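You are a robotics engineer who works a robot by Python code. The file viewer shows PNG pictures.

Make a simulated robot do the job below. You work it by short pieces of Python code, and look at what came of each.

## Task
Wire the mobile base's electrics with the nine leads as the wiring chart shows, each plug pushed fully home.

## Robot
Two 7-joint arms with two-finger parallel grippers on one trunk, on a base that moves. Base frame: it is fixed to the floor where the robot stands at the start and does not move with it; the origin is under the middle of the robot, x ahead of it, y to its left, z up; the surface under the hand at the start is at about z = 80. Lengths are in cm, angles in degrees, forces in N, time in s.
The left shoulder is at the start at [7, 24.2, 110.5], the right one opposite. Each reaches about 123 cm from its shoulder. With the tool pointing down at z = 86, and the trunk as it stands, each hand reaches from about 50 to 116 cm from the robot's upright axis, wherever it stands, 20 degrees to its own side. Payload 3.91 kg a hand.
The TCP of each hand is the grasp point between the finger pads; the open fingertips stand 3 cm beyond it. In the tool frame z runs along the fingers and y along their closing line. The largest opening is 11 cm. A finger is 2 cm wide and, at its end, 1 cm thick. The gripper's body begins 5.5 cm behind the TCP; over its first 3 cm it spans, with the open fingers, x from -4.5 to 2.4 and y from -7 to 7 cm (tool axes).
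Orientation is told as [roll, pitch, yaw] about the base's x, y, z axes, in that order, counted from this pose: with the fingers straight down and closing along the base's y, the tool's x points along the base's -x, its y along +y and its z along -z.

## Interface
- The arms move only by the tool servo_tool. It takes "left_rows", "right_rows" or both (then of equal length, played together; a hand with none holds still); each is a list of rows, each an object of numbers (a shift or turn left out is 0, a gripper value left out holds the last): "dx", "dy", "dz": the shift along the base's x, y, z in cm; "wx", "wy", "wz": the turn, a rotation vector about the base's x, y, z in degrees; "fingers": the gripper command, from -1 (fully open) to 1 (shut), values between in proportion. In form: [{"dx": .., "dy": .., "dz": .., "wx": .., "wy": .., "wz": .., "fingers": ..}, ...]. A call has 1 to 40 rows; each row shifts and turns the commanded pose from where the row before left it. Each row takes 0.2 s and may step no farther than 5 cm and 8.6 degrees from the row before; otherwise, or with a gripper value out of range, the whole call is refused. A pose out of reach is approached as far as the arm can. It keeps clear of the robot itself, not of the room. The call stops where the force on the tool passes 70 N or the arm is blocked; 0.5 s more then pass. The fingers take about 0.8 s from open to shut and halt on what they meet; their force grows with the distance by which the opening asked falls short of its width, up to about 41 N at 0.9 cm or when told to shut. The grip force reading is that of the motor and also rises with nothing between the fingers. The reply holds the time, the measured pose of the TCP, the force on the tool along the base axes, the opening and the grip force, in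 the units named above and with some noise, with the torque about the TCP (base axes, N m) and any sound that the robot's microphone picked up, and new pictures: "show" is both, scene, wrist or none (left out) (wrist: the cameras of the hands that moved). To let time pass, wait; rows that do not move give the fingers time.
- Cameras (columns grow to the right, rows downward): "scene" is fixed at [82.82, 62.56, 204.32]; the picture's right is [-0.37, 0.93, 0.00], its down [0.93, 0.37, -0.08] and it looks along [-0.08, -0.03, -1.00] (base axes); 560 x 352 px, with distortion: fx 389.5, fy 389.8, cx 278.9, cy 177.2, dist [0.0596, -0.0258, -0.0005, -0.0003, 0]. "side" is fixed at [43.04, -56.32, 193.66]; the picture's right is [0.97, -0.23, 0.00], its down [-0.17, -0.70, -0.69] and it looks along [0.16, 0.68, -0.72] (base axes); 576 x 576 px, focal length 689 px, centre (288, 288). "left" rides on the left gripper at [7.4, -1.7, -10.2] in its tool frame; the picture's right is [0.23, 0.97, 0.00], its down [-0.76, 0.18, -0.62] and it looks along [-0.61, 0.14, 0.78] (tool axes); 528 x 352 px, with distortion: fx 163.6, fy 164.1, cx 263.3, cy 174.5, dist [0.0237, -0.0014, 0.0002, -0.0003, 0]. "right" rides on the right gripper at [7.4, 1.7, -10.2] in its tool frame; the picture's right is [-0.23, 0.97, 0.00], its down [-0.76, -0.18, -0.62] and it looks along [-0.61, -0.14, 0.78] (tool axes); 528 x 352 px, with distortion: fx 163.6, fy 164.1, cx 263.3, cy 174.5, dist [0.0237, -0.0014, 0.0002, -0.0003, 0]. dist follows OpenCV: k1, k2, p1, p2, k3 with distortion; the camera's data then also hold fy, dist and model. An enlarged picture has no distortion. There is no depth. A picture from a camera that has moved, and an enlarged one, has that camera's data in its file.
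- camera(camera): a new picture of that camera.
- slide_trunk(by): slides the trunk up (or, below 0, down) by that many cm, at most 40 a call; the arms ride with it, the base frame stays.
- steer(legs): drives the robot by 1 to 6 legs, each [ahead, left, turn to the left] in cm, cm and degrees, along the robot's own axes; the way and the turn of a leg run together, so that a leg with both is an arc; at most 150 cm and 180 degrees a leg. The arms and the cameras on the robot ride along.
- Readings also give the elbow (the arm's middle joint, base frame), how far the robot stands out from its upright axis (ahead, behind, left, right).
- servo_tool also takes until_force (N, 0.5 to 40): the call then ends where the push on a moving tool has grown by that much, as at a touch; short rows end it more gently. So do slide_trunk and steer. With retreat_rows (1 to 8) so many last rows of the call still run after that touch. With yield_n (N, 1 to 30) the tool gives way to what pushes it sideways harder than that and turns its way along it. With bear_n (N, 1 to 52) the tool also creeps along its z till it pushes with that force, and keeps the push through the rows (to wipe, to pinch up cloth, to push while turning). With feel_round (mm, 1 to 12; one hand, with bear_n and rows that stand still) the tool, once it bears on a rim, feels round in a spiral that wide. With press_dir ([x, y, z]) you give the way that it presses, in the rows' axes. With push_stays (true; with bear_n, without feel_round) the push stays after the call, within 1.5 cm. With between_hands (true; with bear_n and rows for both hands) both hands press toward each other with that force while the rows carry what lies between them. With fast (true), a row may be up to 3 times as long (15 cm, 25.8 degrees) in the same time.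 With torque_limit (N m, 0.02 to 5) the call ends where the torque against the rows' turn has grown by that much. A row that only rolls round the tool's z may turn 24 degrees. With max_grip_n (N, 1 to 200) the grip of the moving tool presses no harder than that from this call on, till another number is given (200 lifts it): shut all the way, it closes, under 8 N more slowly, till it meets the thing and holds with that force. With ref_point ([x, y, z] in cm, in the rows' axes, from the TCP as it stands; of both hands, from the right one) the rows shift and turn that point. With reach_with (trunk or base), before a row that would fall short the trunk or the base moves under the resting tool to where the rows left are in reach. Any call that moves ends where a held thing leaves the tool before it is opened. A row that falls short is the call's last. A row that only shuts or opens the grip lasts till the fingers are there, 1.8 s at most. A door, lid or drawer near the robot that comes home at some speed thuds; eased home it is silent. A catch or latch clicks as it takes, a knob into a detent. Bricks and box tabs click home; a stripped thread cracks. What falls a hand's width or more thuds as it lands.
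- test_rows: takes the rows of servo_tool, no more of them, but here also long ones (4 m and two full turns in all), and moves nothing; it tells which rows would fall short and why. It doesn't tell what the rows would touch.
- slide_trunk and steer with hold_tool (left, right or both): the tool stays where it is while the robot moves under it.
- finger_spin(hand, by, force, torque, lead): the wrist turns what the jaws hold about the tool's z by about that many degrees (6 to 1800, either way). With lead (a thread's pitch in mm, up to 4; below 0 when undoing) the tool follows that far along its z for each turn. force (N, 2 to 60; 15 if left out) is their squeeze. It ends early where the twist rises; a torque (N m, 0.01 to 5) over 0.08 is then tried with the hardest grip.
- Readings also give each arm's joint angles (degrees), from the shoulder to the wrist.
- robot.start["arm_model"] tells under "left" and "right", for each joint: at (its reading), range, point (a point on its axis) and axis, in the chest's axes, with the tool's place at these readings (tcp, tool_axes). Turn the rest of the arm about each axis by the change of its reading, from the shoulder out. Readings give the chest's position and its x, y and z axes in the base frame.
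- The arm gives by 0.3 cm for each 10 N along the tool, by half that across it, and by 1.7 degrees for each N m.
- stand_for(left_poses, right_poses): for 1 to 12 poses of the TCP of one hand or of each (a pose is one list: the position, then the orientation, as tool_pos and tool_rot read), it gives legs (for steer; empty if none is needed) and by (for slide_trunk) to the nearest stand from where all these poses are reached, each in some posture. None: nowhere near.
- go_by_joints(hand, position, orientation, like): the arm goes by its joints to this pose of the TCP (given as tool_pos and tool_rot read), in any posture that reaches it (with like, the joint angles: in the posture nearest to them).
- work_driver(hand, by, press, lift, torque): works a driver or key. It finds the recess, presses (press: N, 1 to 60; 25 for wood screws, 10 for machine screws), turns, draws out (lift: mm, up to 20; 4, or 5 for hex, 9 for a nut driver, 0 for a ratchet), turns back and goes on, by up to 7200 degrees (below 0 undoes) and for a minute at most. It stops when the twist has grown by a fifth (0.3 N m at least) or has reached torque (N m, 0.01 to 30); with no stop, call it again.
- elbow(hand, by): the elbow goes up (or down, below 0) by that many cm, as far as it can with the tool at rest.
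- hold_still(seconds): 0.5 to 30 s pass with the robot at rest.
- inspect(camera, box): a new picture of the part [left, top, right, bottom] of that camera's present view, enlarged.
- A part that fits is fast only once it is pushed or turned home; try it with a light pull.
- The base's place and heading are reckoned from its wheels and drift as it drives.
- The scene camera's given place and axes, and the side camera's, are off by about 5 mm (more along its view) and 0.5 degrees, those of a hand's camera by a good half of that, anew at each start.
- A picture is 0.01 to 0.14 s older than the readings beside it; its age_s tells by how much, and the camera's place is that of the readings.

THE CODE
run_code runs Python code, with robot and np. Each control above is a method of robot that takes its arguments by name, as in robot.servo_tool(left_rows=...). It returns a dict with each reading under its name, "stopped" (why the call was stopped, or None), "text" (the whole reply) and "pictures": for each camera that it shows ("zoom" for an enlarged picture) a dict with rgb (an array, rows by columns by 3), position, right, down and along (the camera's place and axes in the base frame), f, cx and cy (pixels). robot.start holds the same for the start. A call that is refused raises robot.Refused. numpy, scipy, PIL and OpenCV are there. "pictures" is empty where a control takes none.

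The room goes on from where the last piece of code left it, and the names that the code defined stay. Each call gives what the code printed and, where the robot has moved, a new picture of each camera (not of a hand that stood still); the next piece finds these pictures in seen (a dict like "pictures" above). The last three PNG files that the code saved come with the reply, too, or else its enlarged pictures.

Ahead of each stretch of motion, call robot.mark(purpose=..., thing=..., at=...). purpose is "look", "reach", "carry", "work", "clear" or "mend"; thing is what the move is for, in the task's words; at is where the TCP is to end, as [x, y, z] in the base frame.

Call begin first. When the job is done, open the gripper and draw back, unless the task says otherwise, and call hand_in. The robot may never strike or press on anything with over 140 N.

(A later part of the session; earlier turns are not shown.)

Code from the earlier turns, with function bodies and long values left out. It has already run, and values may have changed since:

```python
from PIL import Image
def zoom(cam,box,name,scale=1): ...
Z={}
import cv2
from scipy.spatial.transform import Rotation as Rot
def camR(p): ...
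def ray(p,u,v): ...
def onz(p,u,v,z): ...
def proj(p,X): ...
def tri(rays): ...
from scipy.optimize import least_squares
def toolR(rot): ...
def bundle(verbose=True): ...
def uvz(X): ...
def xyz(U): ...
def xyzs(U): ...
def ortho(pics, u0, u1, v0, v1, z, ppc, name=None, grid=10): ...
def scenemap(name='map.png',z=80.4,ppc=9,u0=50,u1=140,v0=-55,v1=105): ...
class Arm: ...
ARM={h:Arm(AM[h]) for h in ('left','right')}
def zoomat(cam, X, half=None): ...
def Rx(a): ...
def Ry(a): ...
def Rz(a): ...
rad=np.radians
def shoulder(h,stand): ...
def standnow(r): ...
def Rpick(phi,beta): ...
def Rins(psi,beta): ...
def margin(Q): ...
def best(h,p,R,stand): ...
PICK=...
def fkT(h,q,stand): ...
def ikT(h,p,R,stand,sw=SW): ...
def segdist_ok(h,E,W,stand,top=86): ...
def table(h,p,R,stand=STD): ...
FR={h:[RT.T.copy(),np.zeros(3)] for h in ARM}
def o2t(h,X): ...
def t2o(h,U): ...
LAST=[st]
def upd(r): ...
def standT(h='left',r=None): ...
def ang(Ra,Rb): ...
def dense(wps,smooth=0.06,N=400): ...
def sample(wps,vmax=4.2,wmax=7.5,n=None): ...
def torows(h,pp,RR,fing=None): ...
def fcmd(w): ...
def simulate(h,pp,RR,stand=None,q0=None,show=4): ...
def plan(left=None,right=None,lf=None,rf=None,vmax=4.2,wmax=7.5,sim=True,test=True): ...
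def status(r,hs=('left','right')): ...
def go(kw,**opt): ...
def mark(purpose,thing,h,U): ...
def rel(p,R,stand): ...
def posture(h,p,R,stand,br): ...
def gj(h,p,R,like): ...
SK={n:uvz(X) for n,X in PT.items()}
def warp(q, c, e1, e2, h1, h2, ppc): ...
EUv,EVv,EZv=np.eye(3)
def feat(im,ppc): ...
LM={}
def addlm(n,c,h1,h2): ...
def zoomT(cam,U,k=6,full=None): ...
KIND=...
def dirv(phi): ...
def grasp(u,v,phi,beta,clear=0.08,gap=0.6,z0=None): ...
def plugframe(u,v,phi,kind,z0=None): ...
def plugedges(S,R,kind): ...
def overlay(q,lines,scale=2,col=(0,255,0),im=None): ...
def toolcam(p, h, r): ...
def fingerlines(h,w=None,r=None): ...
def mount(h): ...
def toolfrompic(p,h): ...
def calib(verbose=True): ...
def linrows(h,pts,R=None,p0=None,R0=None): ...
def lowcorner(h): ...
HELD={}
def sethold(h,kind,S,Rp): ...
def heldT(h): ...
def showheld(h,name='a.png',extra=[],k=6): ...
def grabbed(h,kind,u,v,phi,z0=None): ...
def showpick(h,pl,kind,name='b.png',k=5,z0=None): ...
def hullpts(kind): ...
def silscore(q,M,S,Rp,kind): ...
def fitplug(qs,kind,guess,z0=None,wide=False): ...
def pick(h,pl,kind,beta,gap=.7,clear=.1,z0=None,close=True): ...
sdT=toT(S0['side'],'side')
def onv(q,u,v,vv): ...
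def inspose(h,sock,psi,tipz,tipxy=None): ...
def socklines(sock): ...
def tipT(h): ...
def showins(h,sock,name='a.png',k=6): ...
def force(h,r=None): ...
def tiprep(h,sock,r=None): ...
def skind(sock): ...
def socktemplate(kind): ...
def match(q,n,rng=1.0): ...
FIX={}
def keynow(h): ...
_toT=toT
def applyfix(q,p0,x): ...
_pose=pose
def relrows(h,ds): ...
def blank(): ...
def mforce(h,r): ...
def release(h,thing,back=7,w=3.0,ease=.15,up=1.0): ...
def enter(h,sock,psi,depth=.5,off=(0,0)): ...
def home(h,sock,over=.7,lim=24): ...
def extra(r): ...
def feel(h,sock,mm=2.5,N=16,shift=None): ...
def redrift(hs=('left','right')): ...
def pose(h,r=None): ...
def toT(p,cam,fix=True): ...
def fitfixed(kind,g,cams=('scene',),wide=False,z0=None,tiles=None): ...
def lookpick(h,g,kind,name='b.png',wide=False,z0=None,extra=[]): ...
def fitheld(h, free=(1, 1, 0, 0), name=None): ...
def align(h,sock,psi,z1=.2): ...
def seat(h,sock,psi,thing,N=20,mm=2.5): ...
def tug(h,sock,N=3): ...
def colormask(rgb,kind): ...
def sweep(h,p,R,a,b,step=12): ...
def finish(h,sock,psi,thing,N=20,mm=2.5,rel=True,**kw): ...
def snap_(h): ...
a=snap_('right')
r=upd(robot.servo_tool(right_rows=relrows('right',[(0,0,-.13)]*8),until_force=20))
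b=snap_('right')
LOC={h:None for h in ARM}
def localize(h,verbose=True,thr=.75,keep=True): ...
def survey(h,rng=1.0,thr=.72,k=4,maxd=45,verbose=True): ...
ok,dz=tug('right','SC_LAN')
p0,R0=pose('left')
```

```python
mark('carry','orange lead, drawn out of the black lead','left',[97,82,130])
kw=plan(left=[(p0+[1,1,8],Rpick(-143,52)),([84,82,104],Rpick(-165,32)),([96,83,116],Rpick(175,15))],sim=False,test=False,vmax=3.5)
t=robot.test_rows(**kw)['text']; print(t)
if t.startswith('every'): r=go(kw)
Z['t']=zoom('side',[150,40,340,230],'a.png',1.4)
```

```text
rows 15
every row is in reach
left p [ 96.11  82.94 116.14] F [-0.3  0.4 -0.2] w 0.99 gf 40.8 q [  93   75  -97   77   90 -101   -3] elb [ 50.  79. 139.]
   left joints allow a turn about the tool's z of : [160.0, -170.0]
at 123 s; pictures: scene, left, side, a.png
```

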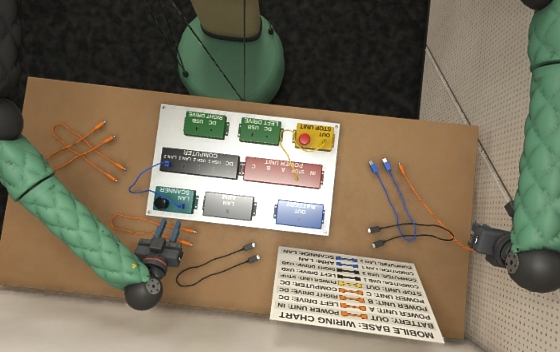

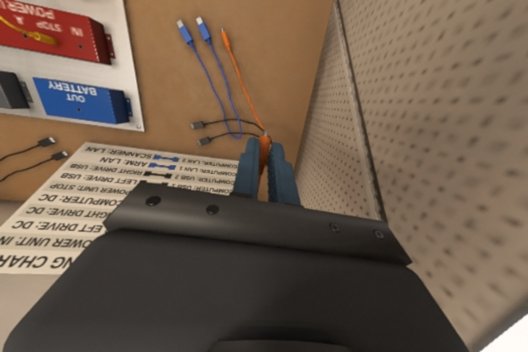

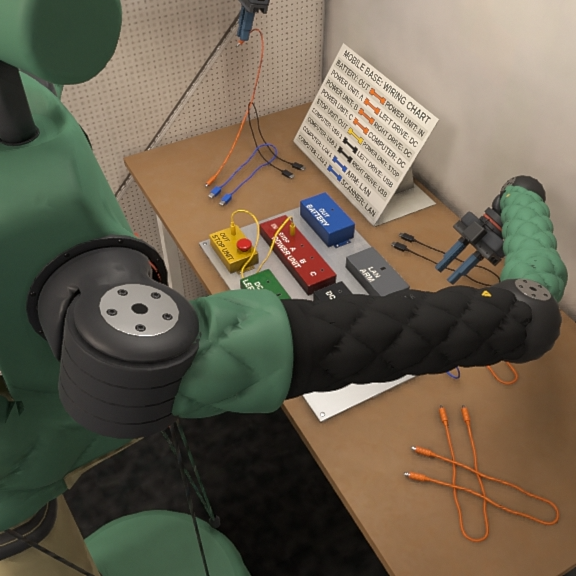

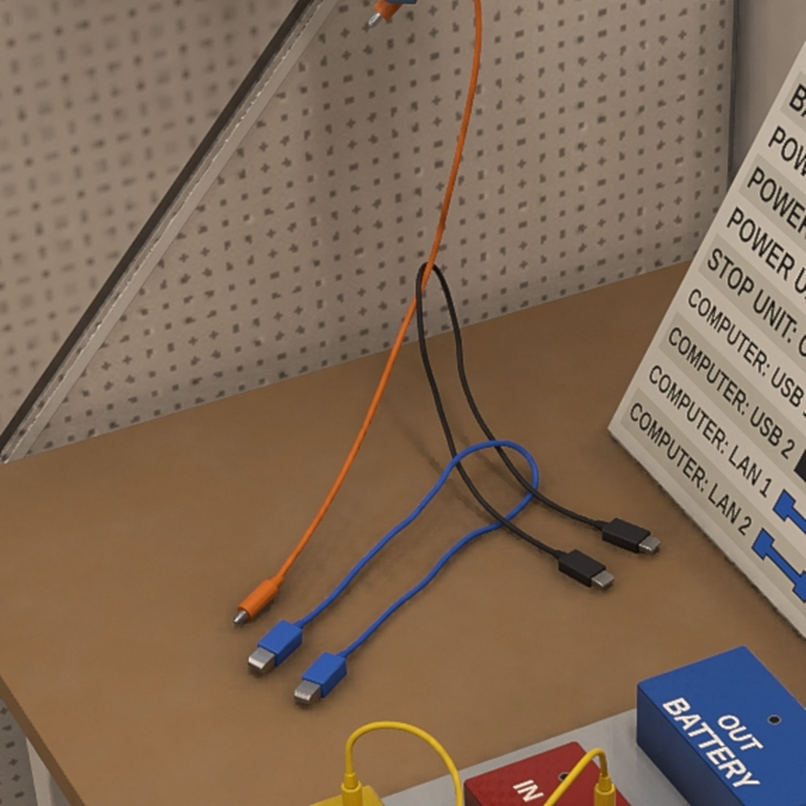

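```python
mark('carry','orange lead, drawn out of the black lead','left',[96,86,134])
kw=plan(left=[([96,86,134],Rpick(185,-35))],test=False,vmax=2.5,wmax=6)
t=robot.test_rows(**kw)['text']; print(t)
if t.startswith('every'): r=go(kw)
Z['t']=zoom('side',[150,40,340,230],'a.png',1.4)
```

```text
left 0 [  95   73 -101   74   92  -99   -4] elb [ 51  79 139] m15 
  left 4 [101  80 -99  81  91 -89   0] elb [ 45  81 140] m26 
  left 8 [ 87  87 -76  88  87 -75   5] elb [ 39  82 139] m39 
  left 11 [ 163   89 -151   91   87  -67    7] elb [ 36  82 139] m-4 
rows 11
every row is in reach
left p [ 95.77  85.94 133.88] F [ 0.6  0.  -0.5] w 0.99 gf 40.5 q [ 96  91 -83  93  86 -68   7] elb [ 35.  82. 139.]
   left joints allow a turn about the tool's z of : [170.0, -160.0]
at 127 s; pictures: scene, left, side, a.png
```

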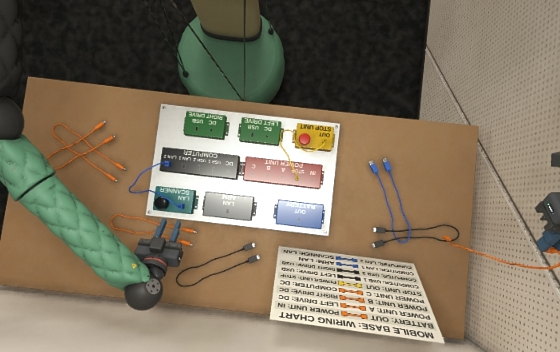

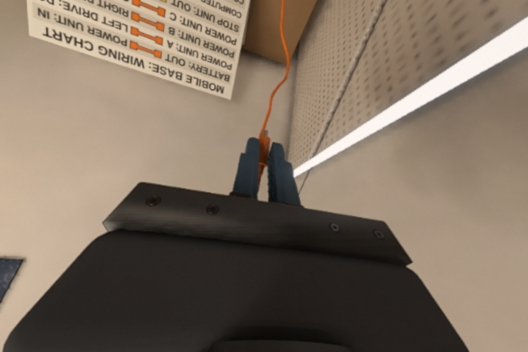

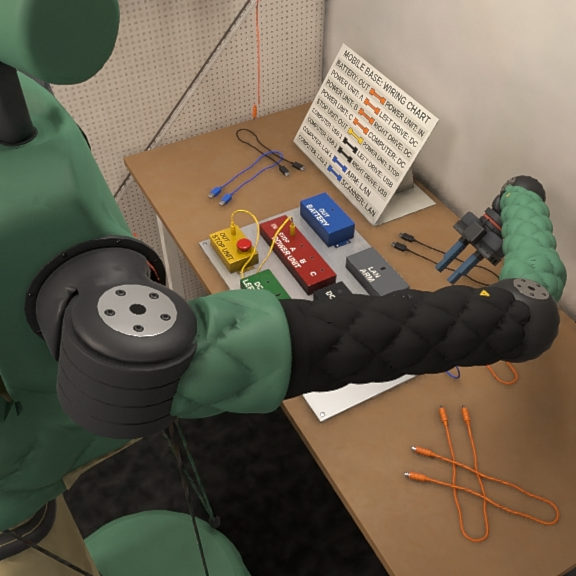

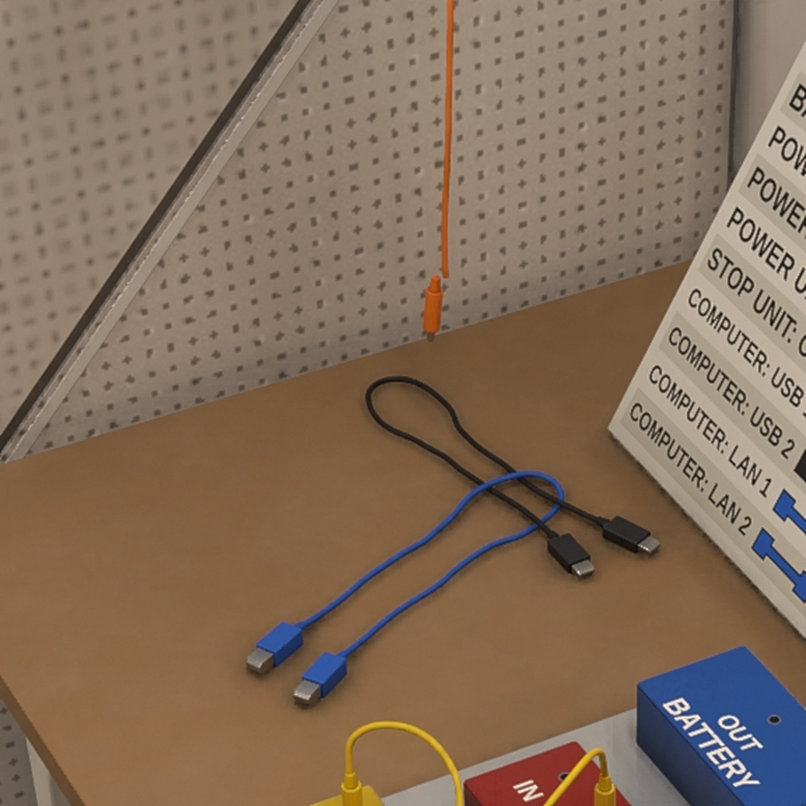

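```python
def findblob(cam,kind,U,k=3):
    q=toT(zoomT(cam,U,k),cam); M=(colormask(q['rgb'],kind)>0.3).astype(np.uint8); dt=cv2.distanceTransform(M,cv2.DIST_L2,5)
    i,j=np.unravel_index(cv2.GaussianBlur(dt,(0,0),3).argmax(),dt.shape); return q,(j+.5,i+.5)
for i in range(3):
    rs=[]
    for c in('scene','side'):
        q,uv=findblob(c,'o',np.array([100,86,90.]),4); rs.append(ray(q,*uv))
    print(tri(rs))
for pos in [(73,61,82.6),(72,72,82.6)]:
    print(pos,[(ph,int(posture('left',pos,Rpick(ph,55),standT(),0)[2])) for ph in range(60,300,20)])
print(table('left',*inspose('left','B_OUT',65,1.),standT())); print(table('left',*inspose('left','P_IN',80,1.),standT()))
blank()
```

```text
(array([100.38445751,  83.9594068 ,  90.61995944]), [1.7138698537247985, 1.7138698537248278])
(array([105.39165548,  86.85747265,  88.08197542]), [0.2843890158427044, 0.2843890158427141])
(array([99.98212937, 86.30576422, 88.9635224 ]), [0.9742510375275708, 0.9742510375275938])
(73, 61, 82.6) [(60, 24), (80, 27), (100, 14), (120, 15), (140, 16), (160, 18), (180, 21), (200, 25), (220, 30), (240, 34), (260, 38), (280, 40)]
(72, 72, 82.6) [(60, 29), (80, 32), (100, 20), (120, 17), (140, 18), (160, 18), (180, 22), (200, 26), (220, 25), (240, 28), (260, 32), (280, 38)]
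 | m 44 sw 100 [40..128 n23] [  69   58  -94   83  119  -71 -102] | m 46 sw 104 [-136..128 n33] [  74   58 -101   83  -58   69   76]
 | m 43 sw  84 [36..124 n23] [ 22  67 -40 101 101 -72 -84] | m 43 sw  84 [-136..124 n32] [ 22  67 -40 101 -79  72  96]
at 132 s; pictures: z.png
```

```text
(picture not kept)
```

```python
p,R=inspose('left','P_IN',80,1.0)
mark('carry','orange lead to POWER UNIT: IN','left',p)
kw=plan(left=[([76,83,131],Rpick(180,-35)),([70,80,125],Rpick(172,-35)),([76,67,107],Rpick(130,-35)),(p+[0,1,6],R),(p,R)],test=False,vmax=2.6,wmax=7)
t=robot.test_rows(**kw)['text']; print(t)
if t.startswith('every'):
    r=go(kw); localize('left'); tiprep('left','P_IN'); q=showins('left','P_IN','a.png')
else: blank()
```

```text
left 0 [ 27  89 -14  91  86 -68   6] elb [ 36  82 138] m46 JUMP 69
  left 4 [ 30 109 -35 100 103 -50   4] elb [ 27  80 153] m38 
  left 8 [ 40 120 -51 110 111 -41  -4] elb [ 19  77 158] m27 
  left 12 [ 52 124 -66 118 113 -38 -15] elb [ 12  75 156] m23 
  left 16 [ 55 118 -75 119 115 -37 -32] elb [ 15  78 151] m24 
  left 20 [ 56 109 -80 117 119 -38 -51] elb [ 21  81 146] m26 
  left 24 [ 60  98 -85 114 118 -46 -66] elb [ 29  82 140] m30 
  left 28 [ 56  85 -79 109 117 -58 -79] elb [ 39  82 134] m35 
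  left 32 [ 51  75 -75 103 112 -63 -86] elb [ 47  80 128] m40 
  left 35 [ 46  72 -73 101 110 -61 -87] elb [ 47  79 125] m43 
rows 35
every row is in reach
left p [87.19 48.26 89.92] F [0.4 0.9 0.2] w 0.99 gf 40.7 q [  89   72 -125  103  125  -48  -94] elb [ 53.  79. 136.]
   left joints allow a turn about the tool's z of : [80.0, -270.0]
loc left [ 0.05 -0.19 -0.07 -0.01  0.04 -0.22] B_OUT.t:1.0 LD_USB.t:0.5 P_IN.t:0.6 SU_OUT.t:0.1 B_OUT:0.7 LD_DC:0.4 LD_USB:0.1 P_IN:1.0
tip-sock [ 0.13 -0.1   1.04] seat gap 2.04 F [0.4 0.9 0.2] w 0.99
at 140 s; pictures: scene, left, side, a.png
```

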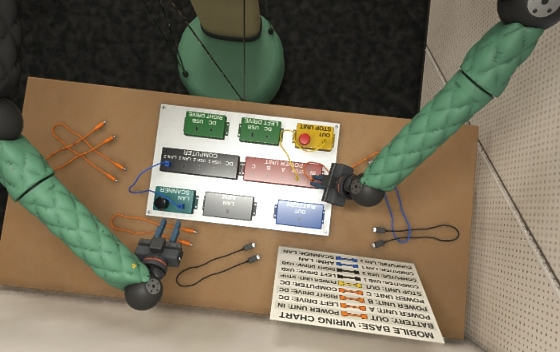

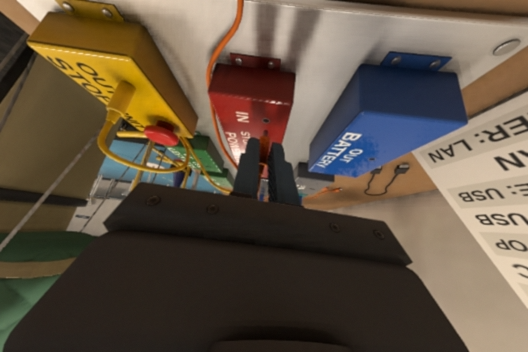

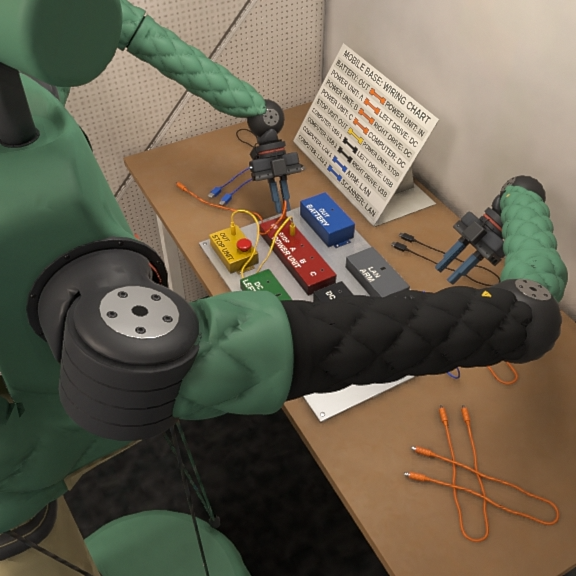

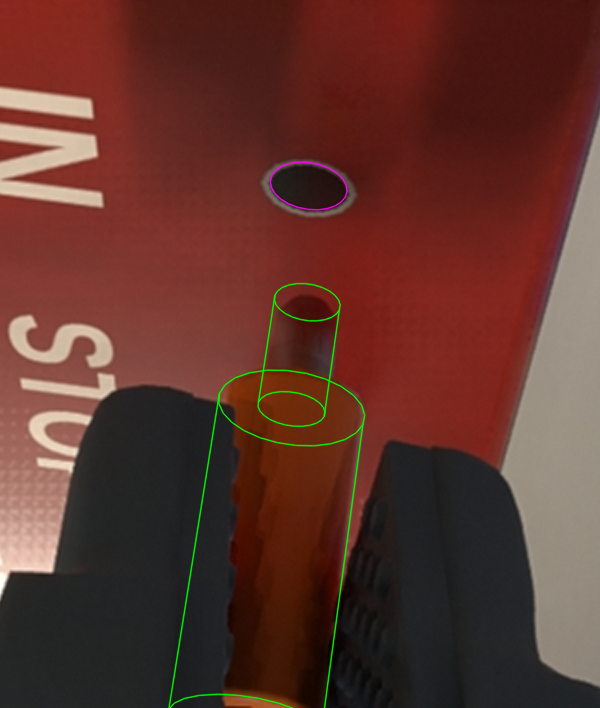

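```python
ok=finish('left','P_IN',80,'orange plug into POWER UNIT: IN',back=6,up=3); print(ok)
def findplug(kind,U,cams=('side','scene'),k=5):
    # coarse search over position and direction round a guess, then a fine fit; the bright pin tells front from back
    qs=[toT(zoomT(c,np.array([U[0],U[1],80.5]),k),c) for c in cams]; Ms=[colormask(q['rgb'],kind) for q in qs]
    im,ok=warp(dict(qs[0],rgb=((Ms[0]>.3)*255).astype(np.uint8)),[U[0],U[1],80.6],EUv,EVv,7,7,20); dt=cv2.GaussianBlur(cv2.distanceTransform((im>128).astype(np.uint8),cv2.DIST_L2,5),(0,0),6)
    i,j=np.unravel_index(dt.argmax(),dt.shape); c=np.array([U[0]+7-i/20,U[1]+7-j/20,0])
    def sc(ph,a):
        s=c+dirv(ph)*(1.4+a); return sum(silscore(q,M,*plugframe(s[0],s[1],ph,kind),kind) for q,M in zip(qs,Ms)),s
    best_=max([(ph,a) for ph in range(0,360,10) for a in(-.6,-.3,0,.3,.6)],key=lambda x:sc(*x)[0]); s=sc(*best_)[1]
    pl=fitplug(qs,kind,(s[0],s[1],best_[0])); tiles=[]
    for q in qs:
        S,Rp=plugframe(*pl,kind); im=overlay(q,plugedges(S,Rp,kind),scale=2); cc=(proj(q,S-Rp[:,2])[0]*2).astype(int)
        cc=np.clip(cc,150,[im.shape[1]-150,im.shape[0]-150]); tiles.append(im[cc[1]-150:cc[1]+150,cc[0]-150:cc[0]+150])
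    Image.fromarray(np.hstack(tiles)).save('b.png'); print('found',pl); return pl
if ok: o2=findplug('o',onz(sdT,181,187,80.6),cams=('side',))
```

```text
tip-sock [-0.02  0.07  0.19] seat gap 1.19 F [ 0.6  0.6 -0.1] w 0.99
tip-sock [-0.02 -0.09 -0.93] seat gap 0.07 F [-1.2 -1.3  1. ] w 0.99
   the left tool went since the first touch : [0.02, 0.16, -0.82]
   heard : snap
  STOP: stopped in row 3 (left hand): it sank and bears again, or is held from two sides; the commanded pose is now th
tug: stopped in row 4 (left hand): th F0 [-1.2 -1.3  1. ] F [-1.7 -2.3 -0.2] rose -0.00 None
tip-sock [-0.02 -0.09 -0.93] seat gap 0.07 F [-1.7 -2.3 -0.2] w 0.99
left p [87.79 52.15 95.23] F [ 0.5 -0.4 -0.3] w 3.02 gf 0.0 q [  90   76 -120  101  129  -57  -98] elb [ 49.  80. 136.]
   left joints allow a turn about the tool's z of : [70.0, -280.0]
True
found (71.72, 77.19, 104.3)
at 148 s; pictures: scene, left, side, a.png, b.png
```

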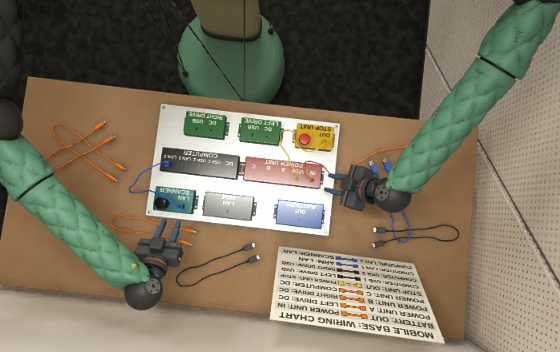

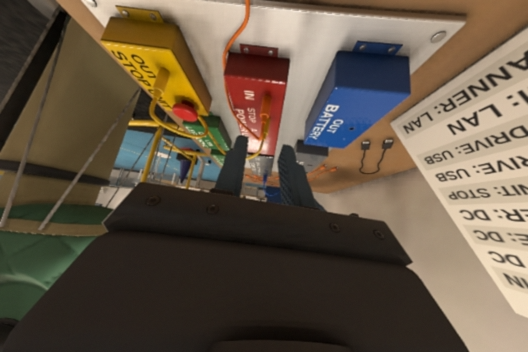

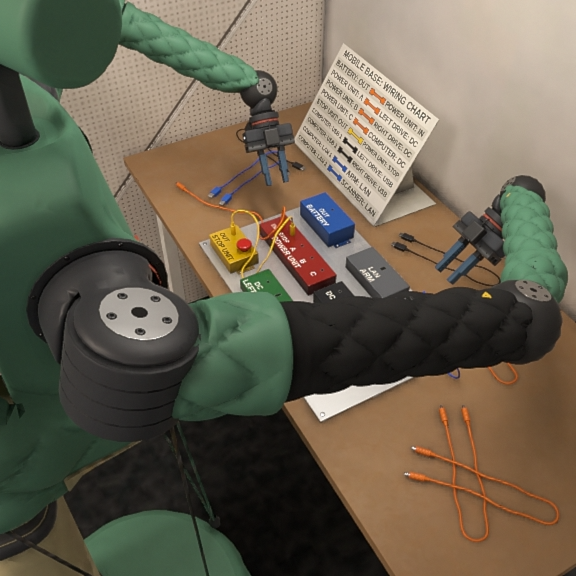

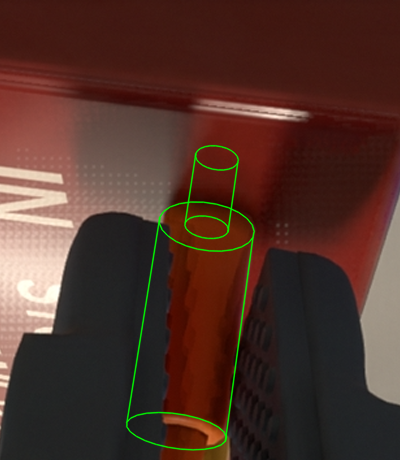

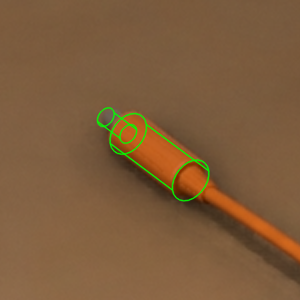

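```python
def trygo(kw):
    n=len(next(iter(kw.values())))
    t=robot.test_rows(**{k:v[:40] for k,v in kw.items()})['text']
    if not t.startswith('every'): print(t); blank(); return None
    return go(kw)
pO,RO=grasp(*o2,52)
mark('reach','orange lead on the left, second plug','left',pO)
kw=plan(left=[([82,64,99],Rpick(92,5)),(pO+[1,-1,9],Rpick(o2[2],46)),(pO+[0,0,3.5],RO)],test=False)
if trygo(kw): o2=lookpick('left',o2,'o','a.png')
```

```text
left 0 [  89   74 -120   99  130  -57 -100] elb [ 50  80 136] m26 
  left 4 [  91   82 -116  107  101  -61  -74] elb [ 43  81 136] m31 
  left 8 [ 105   85 -130  114   72  -73  -54] elb [ 40  82 137] m17 
  left 12 [  95   83 -129  115   51  -89  -36] elb [ 41  82 136] m17 
  left 16 [  81   76 -128  108   42  -93  -24] elb [ 47  80 133] m19 
rows 16
left p [72.53 73.66 86.34] F [-0.5  0.1  0.1] w 3.02 gf 0.0 q [  78   78 -124  110   40  -95  -25] elb [ 46.  81. 133.]
   left joints allow a turn about the tool's z of : [150.0, -200.0]
plug (71.75, 77.34, 103.7) was (71.72, 77.19, 104.3)
at 152 s; pictures: scene, left, side, a.png
```

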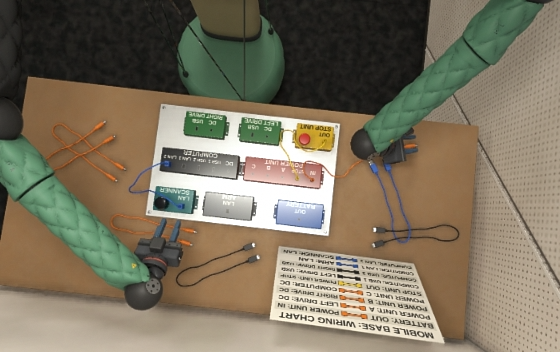

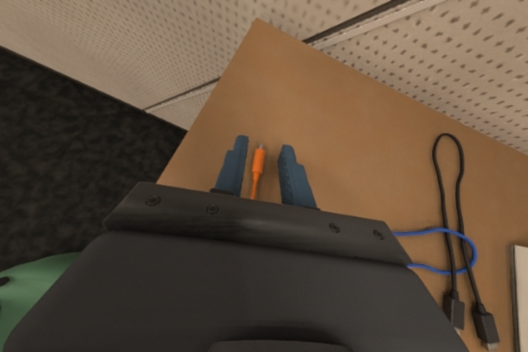

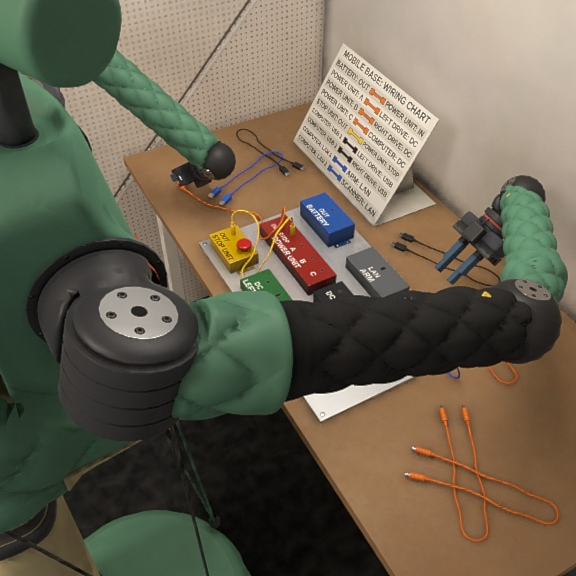

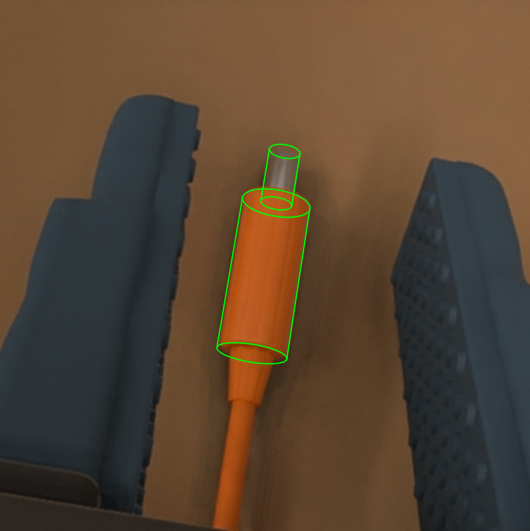

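```python
def hover(h,sock,psi,vias,thing,z=1.0,drop=(0,0,5),**kw):
    p,R=inspose(h,sock,psi,z); mark('carry',thing,h,p)
    k=plan(**{h:list(vias)+[(p+np.array(drop),R),(p,R)]},test=False,**kw)
    if not trygo(k): return False
    localize(h); tiprep(h,sock); S,Rp=heldT(h); q=toT(zoomT(h,S+.5*Rp[:,2],6),h)
    im=overlay(q,plugedges(S,Rp,HELD[h]['kind']),scale=1.6); im=overlay(q,socklines(sock),scale=1.6,col=(255,0,255),im=im); Image.fromarray(im[:,180:660]).save('c.png'); return True
if pick('left',o2,'o',52):
    fitheld('left'); p0,R0=pose('left')
    hover('left','B_OUT',80,[(p0+[1,-1,7],Rpick(102,42)),([91,62,99],Rpick(90,0))],'orange lead to BATTERY: OUT',drop=(0,2,4),sim=False)
```

```text
pre [0.   0.16 0.47] [-0.9  0.1  0. ]
left p [72.62 73.68 82.67] F [0.1 0.6 0.3] w 1.02 gf 40.7 q [  74   75 -124  107   40  -92  -22] elb [ 48.  80. 131.]
   left joints allow a turn about the tool's z of : [150.0, -200.0]
err [-0.01 -0.09 -0.07] corner [72.18 75.38 80.04]
held fit [0.015 0.011 0.    0.   ]
rows 17
left p [99.41 45.36 91.43] F [ 0.   0.5 -0.4] w 1.02 gf 40.7 q [  74   63 -101   89  125  -58  -93] elb [ 59.  75. 130.]
   left joints allow a turn about the tool's z of : [80.0, -280.0]
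loc left [-0.12 -0.01  0.   -0.16  0.07 -0.14] B_OUT.t:0.7 P_A.t:0.4 P_B.t:0.4 P_C.t:0.5 P_IN.t:0.1 P_STOP.t:0.2 B_OUT:0.8 LD_DC:0.1 P_A:1.0
tip-sock [ 0.12 -0.14  1.08] seat gap 2.08 F [ 0.   0.5 -0.4] w 1.02
at 158 s; pictures: scene, left, side, c.png
```

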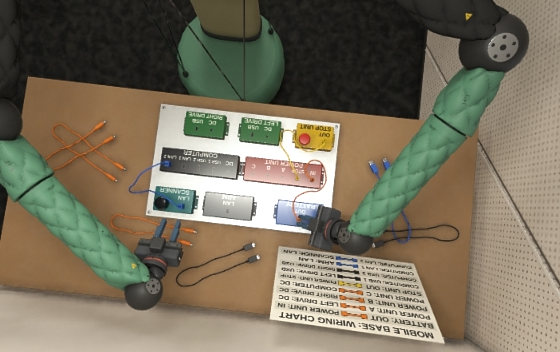

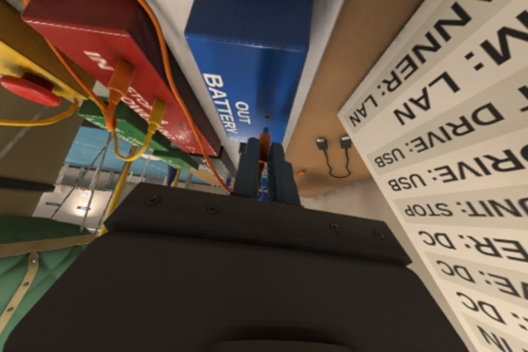

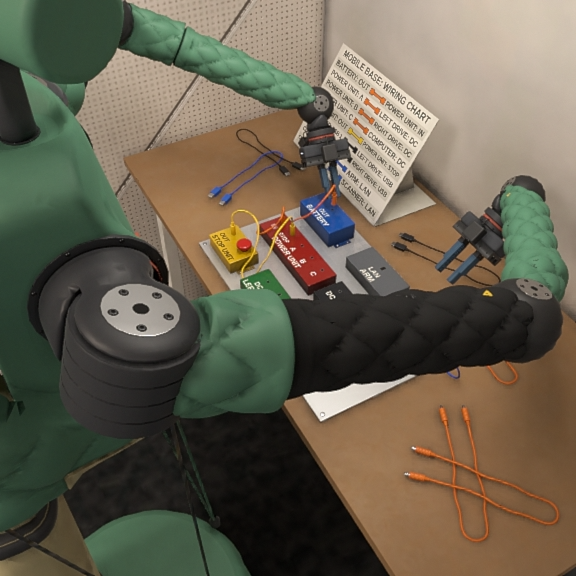

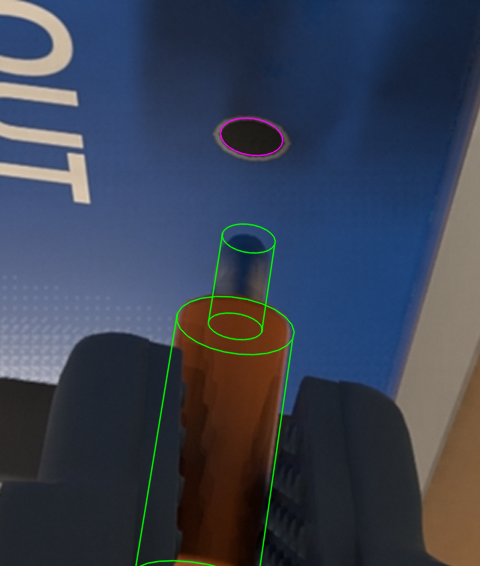

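```python
ok=finish('left','B_OUT',80,'orange plug into BATTERY: OUT',back=6,up=4); print(ok)
Z['t']=zoom('side',[190,110,340,260],'b.png',1.5)
```

```text
tip-sock [-0.01  0.03  0.26] seat gap 1.26 F [-0.2  1.2 -0.4] w 1.02
tip-sock [ 0.01  0.   -0.89] seat gap 0.11 F [-3.  -0.8  0.7] w 1.02
   the left tool went since the first touch : [0.07, 0.21, -0.79]
   heard : snap
  STOP: stopped in row 3 (left hand): it sank and bears again, or is held from two sides; the commanded pose is now th
tug: stopped in row 5 (left hand): th F0 [-3.  -0.8  0.7] F [-0.4  0.7 -0.4] rose 0.01 None
tip-sock [ 0.01  0.01 -0.89] seat gap 0.11 F [-0.4  0.7 -0.4] w 1.02
left p [100.33  49.63  97.73] F [ 0.4 -0.4  0.7] w 3.03 gf 0.0 q [  77   66 -100   87  129  -67  -96] elb [ 57.  76. 132.]
   left joints allow a turn about the tool's z of : [80.0, -280.0]
True
at 167 s; pictures: scene, left, side, a.png, b.png
```

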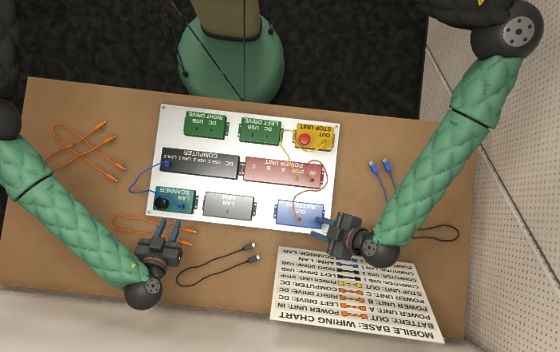

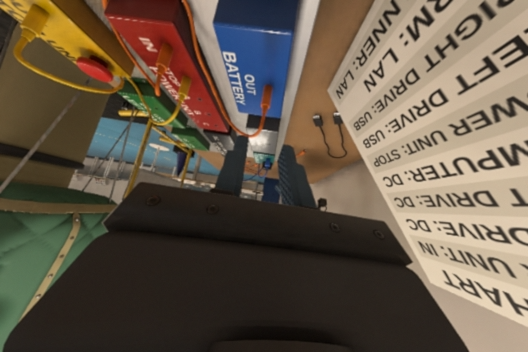

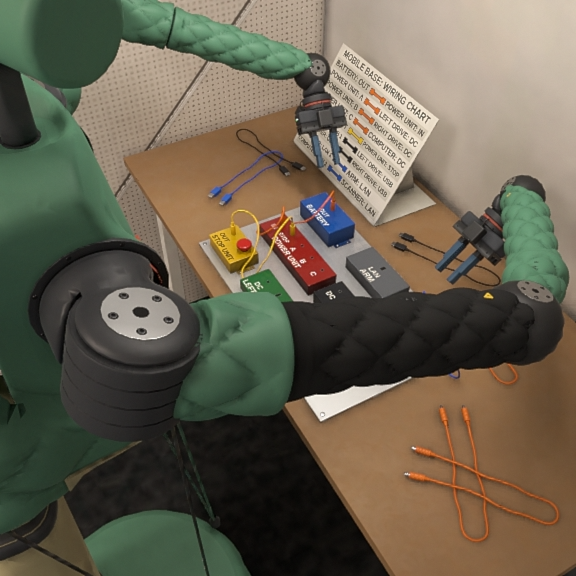

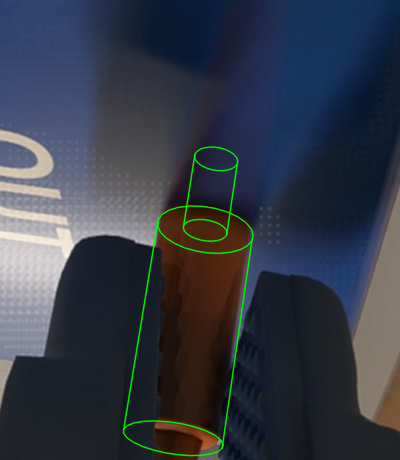

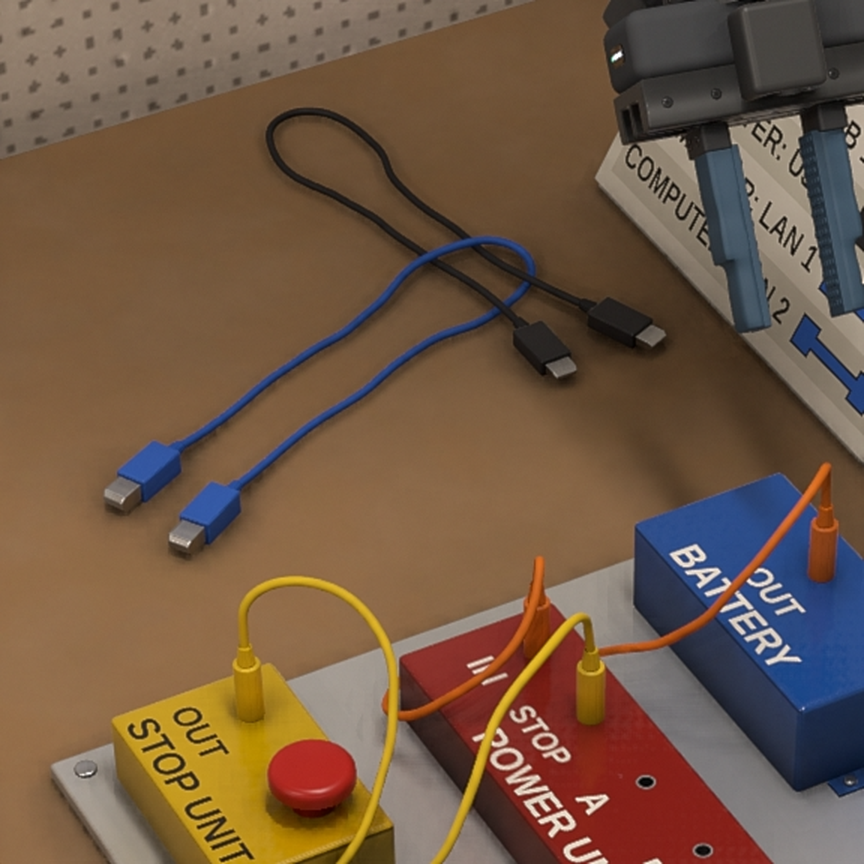

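```python
def seatedframe(sock,dz=0):
    n=EVv; z=-EZv; return SK[sock]+[0,0,dz],np.stack([n,np.cross(z,n),z],1)
def seatcheck(socks,cam='side',name='a.png'):
    tiles=[]
    if cam in ARM: localize(cam,False)
    for s in socks:
        kind=skind(s); S,Rp=seatedframe(s); q=toT(zoomT(cam,S+[0,0,1.5],6),cam)
        sc_=3 if cam not in ARM else 1.2
        im=cv2.resize(q['rgb'],None,fx=sc_,fy=sc_,interpolation=cv2.INTER_CUBIC); im0=im.copy(); im=overlay(q,plugedges(S,Rp,kind)[:4 if KIND[kind]['rnd'] else 6],scale=sc_,im=im)
        c=(proj(q,S+[0,0,1.4])[0]*sc_).astype(int); c=np.clip(c,[110,170],[im.shape[1]-110,im.shape[0]-170])
        tiles.append(np.vstack([x[c[1]-170:c[1]+170,c[0]-110:c[0]+110] for x in(im0,im)]))
    Image.fromarray(np.hstack(tiles)).save(name)
seatcheck(['SU_OUT','P_STOP','P_IN','B_OUT']); seatcheck(['SU_OUT','P_STOP','P_IN','B_OUT'],'left','b.png')
```

```text
at 167 s; pictures: a.png, b.png
```

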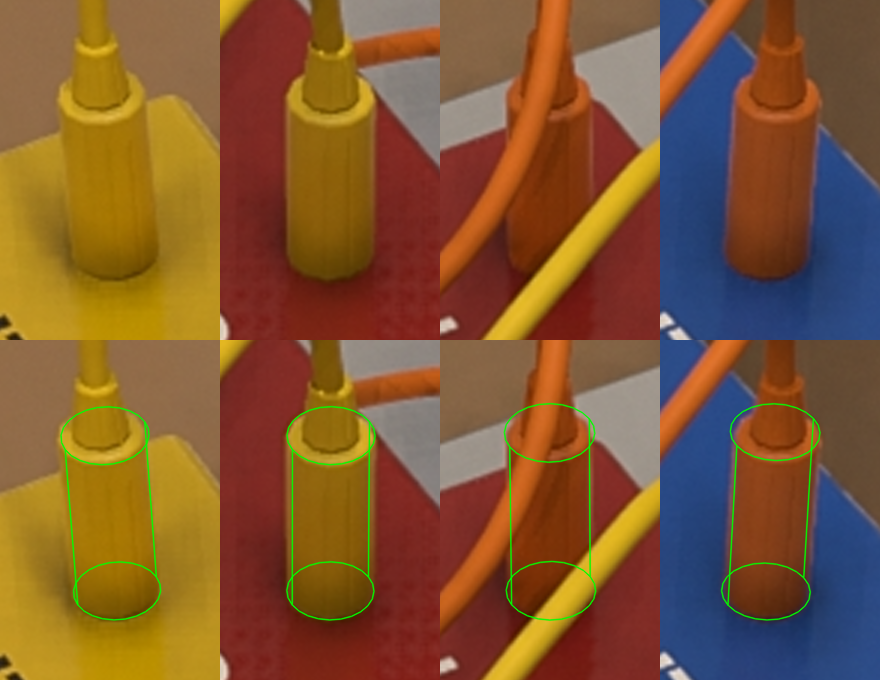

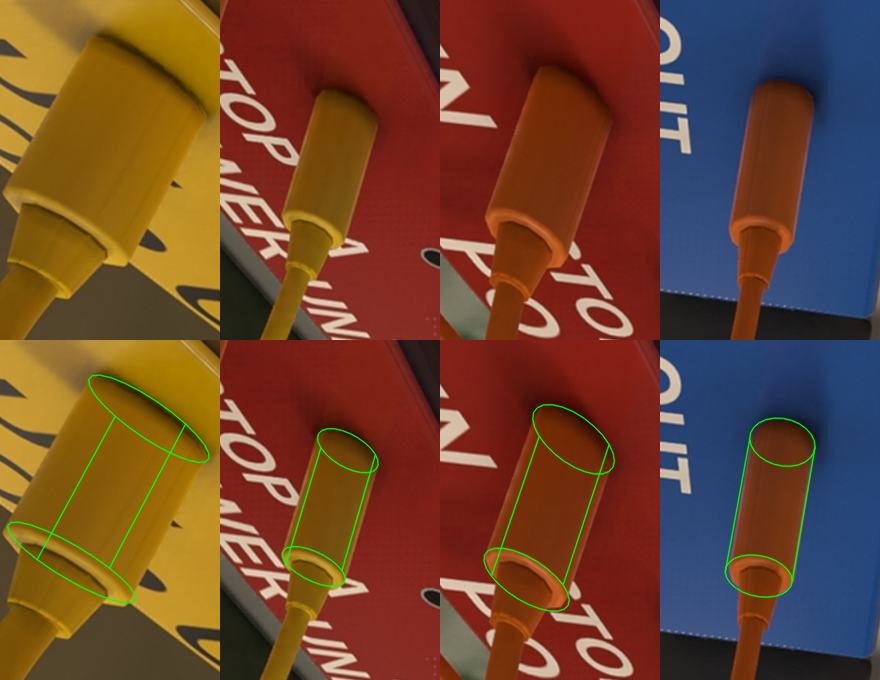

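```python
def mg(h,p,R,s,br):
    try: return int(posture(h,p,R,s,br)[2])
    except TypeError: return -99
for s in [(25.5,4.3,0,138),(25.5,4.3,0,128),(30,7,0,138),(30,7,0,132),(29,12,0,136)]:
    print(s)
    print('  R',' '.join('%s:%d'%(n,mg('right',(PICK[n][0]-1.8*np.cos(rad(PICK[n][2])),PICK[n][1]-1.8*np.sin(rad(PICK[n][2])),82.6),Rpick(PICK[n][2],55),s,1)) for n in['kF1','kF2','oF2','oA1','oB1']),
          ' '.join('%s:%s'%(n,[mg('right',SK[n]+[0,0,5],Rins(ps,55),s,1) for ps in(0,45,90,135,180)]) for n in['C_USB2','RD_USB','LD_USB','P_A','LD_DC']))
    print('  L',' '.join('%s:%d'%(n,mg('left',(PICK[n][0],PICK[n][1],82.6),Rpick(PICK[n][2],55),s,0)) for n in['kL1','bL1']),
          ' '.join('%s:%d'%(n,mg('left',SK[n]+[0,0,5],Rins(90,55),s,0)) for n in['C_USB1','LD_USB','C_LAN1','ARM_LAN']),
          'back L',[mg('left',(119,22,82.6),Rpick(ph,55),s,0) for ph in(-60,-30,0,20,40,60,90)],'R',[mg('right',(119,22,82.6),Rpick(ph,55),s,1) for ph in(0,20,40,60,90)])
print(standT()); blank()
```

```text
(25.5, 4.3, 0, 138)
  R kF1:20 kF2:-99 oF2:49 oA1:48 oB1:35 C_USB2:[36, 26, 22, 23, 18] RD_USB:[38, 28, 22, 20, 14] LD_USB:[29, 19, 13, 14, 20] P_A:[15, 6, 4, 9, 17] LD_DC:[25, 15, 10, 11, 18]
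  L kL1:44 bL1:23 C_USB1:31 LD_USB:19 C_LAN1:32 ARM_LAN:47 back L [54, 50, 56, 50, 37, 29, 20] R [13, 0, 14, 32, 25]
(25.5, 4.3, 0, 128)
  R kF1:26 kF2:19 oF2:53 oA1:39 oB1:27 C_USB2:[35, 25, 23, 24, 23] RD_USB:[32, 28, 23, 20, 11] LD_USB:[30, 20, 13, 13, 22] P_A:[16, 8, 5, 9, 18] LD_DC:[26, 15, 10, 11, 19]
  L kL1:44 bL1:19 C_USB1:25 LD_USB:12 C_LAN1:26 ARM_LAN:41 back L [46, 46, 55, 45, 33, 25, 17] R [16, 6, 16, 36, 31]
(30, 7, 0, 138)
  R kF1:29 kF2:22 oF2:55 oA1:43 oB1:31 C_USB2:[37, 27, 22, 22, 16] RD_USB:[32, 28, 21, 17, 11] LD_USB:[32, 22, 14, 14, 20] P_A:[19, 11, 7, 10, 18] LD_DC:[28, 18, 11, 11, 18]
  L kL1:47 bL1:26 C_USB1:26 LD_USB:14 C_LAN1:28 ARM_LAN:40 back L [49, 53, 57, 45, 33, 25, 18] R [10, -4, 9, 38, 33]
(30, 7, 0, 132)
  R kF1:32 kF2:26 oF2:57 oA1:38 oB1:26 C_USB2:[37, 26, 22, 23, 19] RD_USB:[28, 28, 22, 16, 8] LD_USB:[33, 22, 15, 14, 21] P_A:[20, 11, 7, 10, 19] LD_DC:[28, 18, 11, 11, 18]
  L kL1:47 bL1:23 C_USB1:22 LD_USB:9 C_LAN1:24 ARM_LAN:37 back L [44, 52, 52, 42, 30, 23, 17] R [12, 0, 10, 41, 36]
(29, 12, 0, 136)
  R kF1:34 kF2:28 oF2:59 oA1:44 oB1:32 C_USB2:[36, 26, 22, 22, 14] RD_USB:[29, 27, 20, 16, 8] LD_USB:[37, 25, 18, 17, 20] P_A:[25, 15, 11, 14, 22] LD_DC:[33, 22, 15, 15, 21]
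  L kL1:50 bL1:28 C_USB1:26 LD_USB:13 C_LAN1:29 ARM_LAN:41 back L [45, 53, 53, 43, 31, 24, 17] R [9, -6, 14, 43, 38]
[ 2.55221936e+01  4.21818468e+00 -1.15618385e-01  1.37704965e+02]
at 167 s; pictures: z.png
```

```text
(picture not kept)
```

```python
kF1=fitfixed('k',(108.7,30.0,117),cams=('scene','side')); print(kF1)
pK,RK=grasp(*kF1,55,gap=.65)
mark('reach','black lead at the back, first plug','right',pK)
r=robot.steer(legs=[[4,3,0]],hold_tool='right'); status(r); print(standT())
LOC={h:None for h in ARM}
for h in ARM: localize(h)
kw=plan(right=[([108,14,98],Rpick(60,-10)),(pK+[0,-2,10],Rpick(110,42)),(pK+[0,0,3.5],RK)],rf=fcmd(3.0),test=False); blank()
```

```text
(108.73, 29.96, 119.1)
left p [104.21  52.61  97.86] F [-0.2  0.3  0.5] w 3.03 gf 0.1 q [  77   66 -100   87  129  -67  -96] elb [ 61.  79. 132.]
right p [105.55   7.28  94.49] F [-0.4  0.   0.5] w 2.98 gf 0.0 q [ 72  16 -94  67 -64 105  53] elb [ 87. -29. 121.]
[ 2.94743536e+01  6.83729352e+00 -1.56183847e-02  1.37664965e+02]
loc left [ 0.07 -0.02 -0.04 -0.07  0.02 -0.18] B_OUT.t:0.2 P_A.t:0.9 P_IN.t:0.3 P_STOP.t:0.2 P_A:0.5
loc right [-0.3  -0.17 -0.21  0.05  0.02  0.08] ARM_LAN.t:0.6 C_DC.t:0.5 C_LAN1.t:0.4 C_USB1.t:0.5 C_USB2.t:0.4 ARM_LAN:0.7 C_DC:0.5 C_LAN1:0.6 C_USB1:0.3 C_USB2:0.5
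  right 0 [  76   15 -102   64  -59  102   49] elb [ 88 -27 124] m12 
  right 4 [  85   11 -113   69  -62   95   32] elb [ 89 -25 132] m20 
  right 8 [  88   11 -113   76  -76   86   17] elb [ 90 -25 135] m29 
  right 12 [  90   12 -113   83  -88   71    3] elb [ 90 -25 136] m33 
  right 16 [  83   15 -106   82  -87   56  -24] elb [ 89 -28 131] m38 
  right 20 [ 70  14 -91  71 -72  56 -63] elb [ 86 -27 119] m37 
  right 24 [ 60   7 -81  53 -60  67 -92] elb [ 83 -20 111] m29 
rows 24
at 168 s; pictures: scene, left, side, z.png
```

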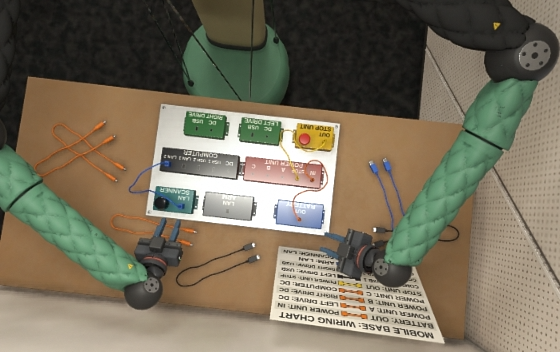

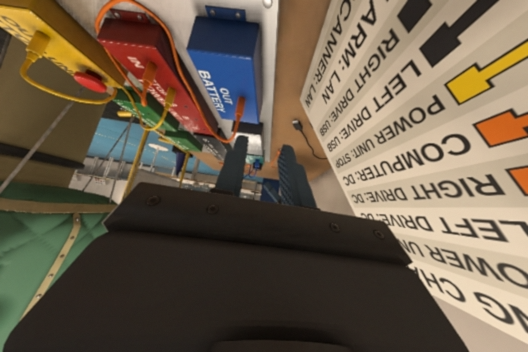

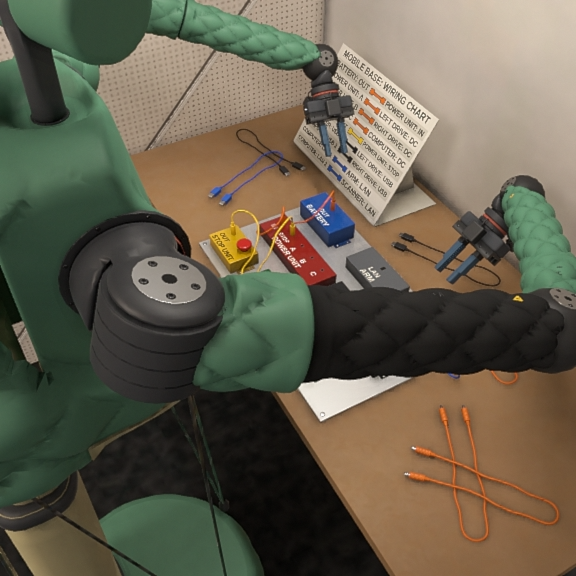

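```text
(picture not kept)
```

```python
if trygo(kw): kF1=lookpick('right',kF1,'k','a.png')
```

```text
right p [110.84  26.82  86.2 ] F [ 0.3  0.  -0.5] w 2.98 gf 0.0 q [ 57   7 -75  56 -67  69 -89] elb [ 82. -21. 109.]
   right joints allow a turn about the tool's z of : [290.0, -80.0]
plug (108.64, 29.93, 120.2) was (108.73, 29.96, 119.1)
at 174 s; pictures: scene, right, side, a.png
```

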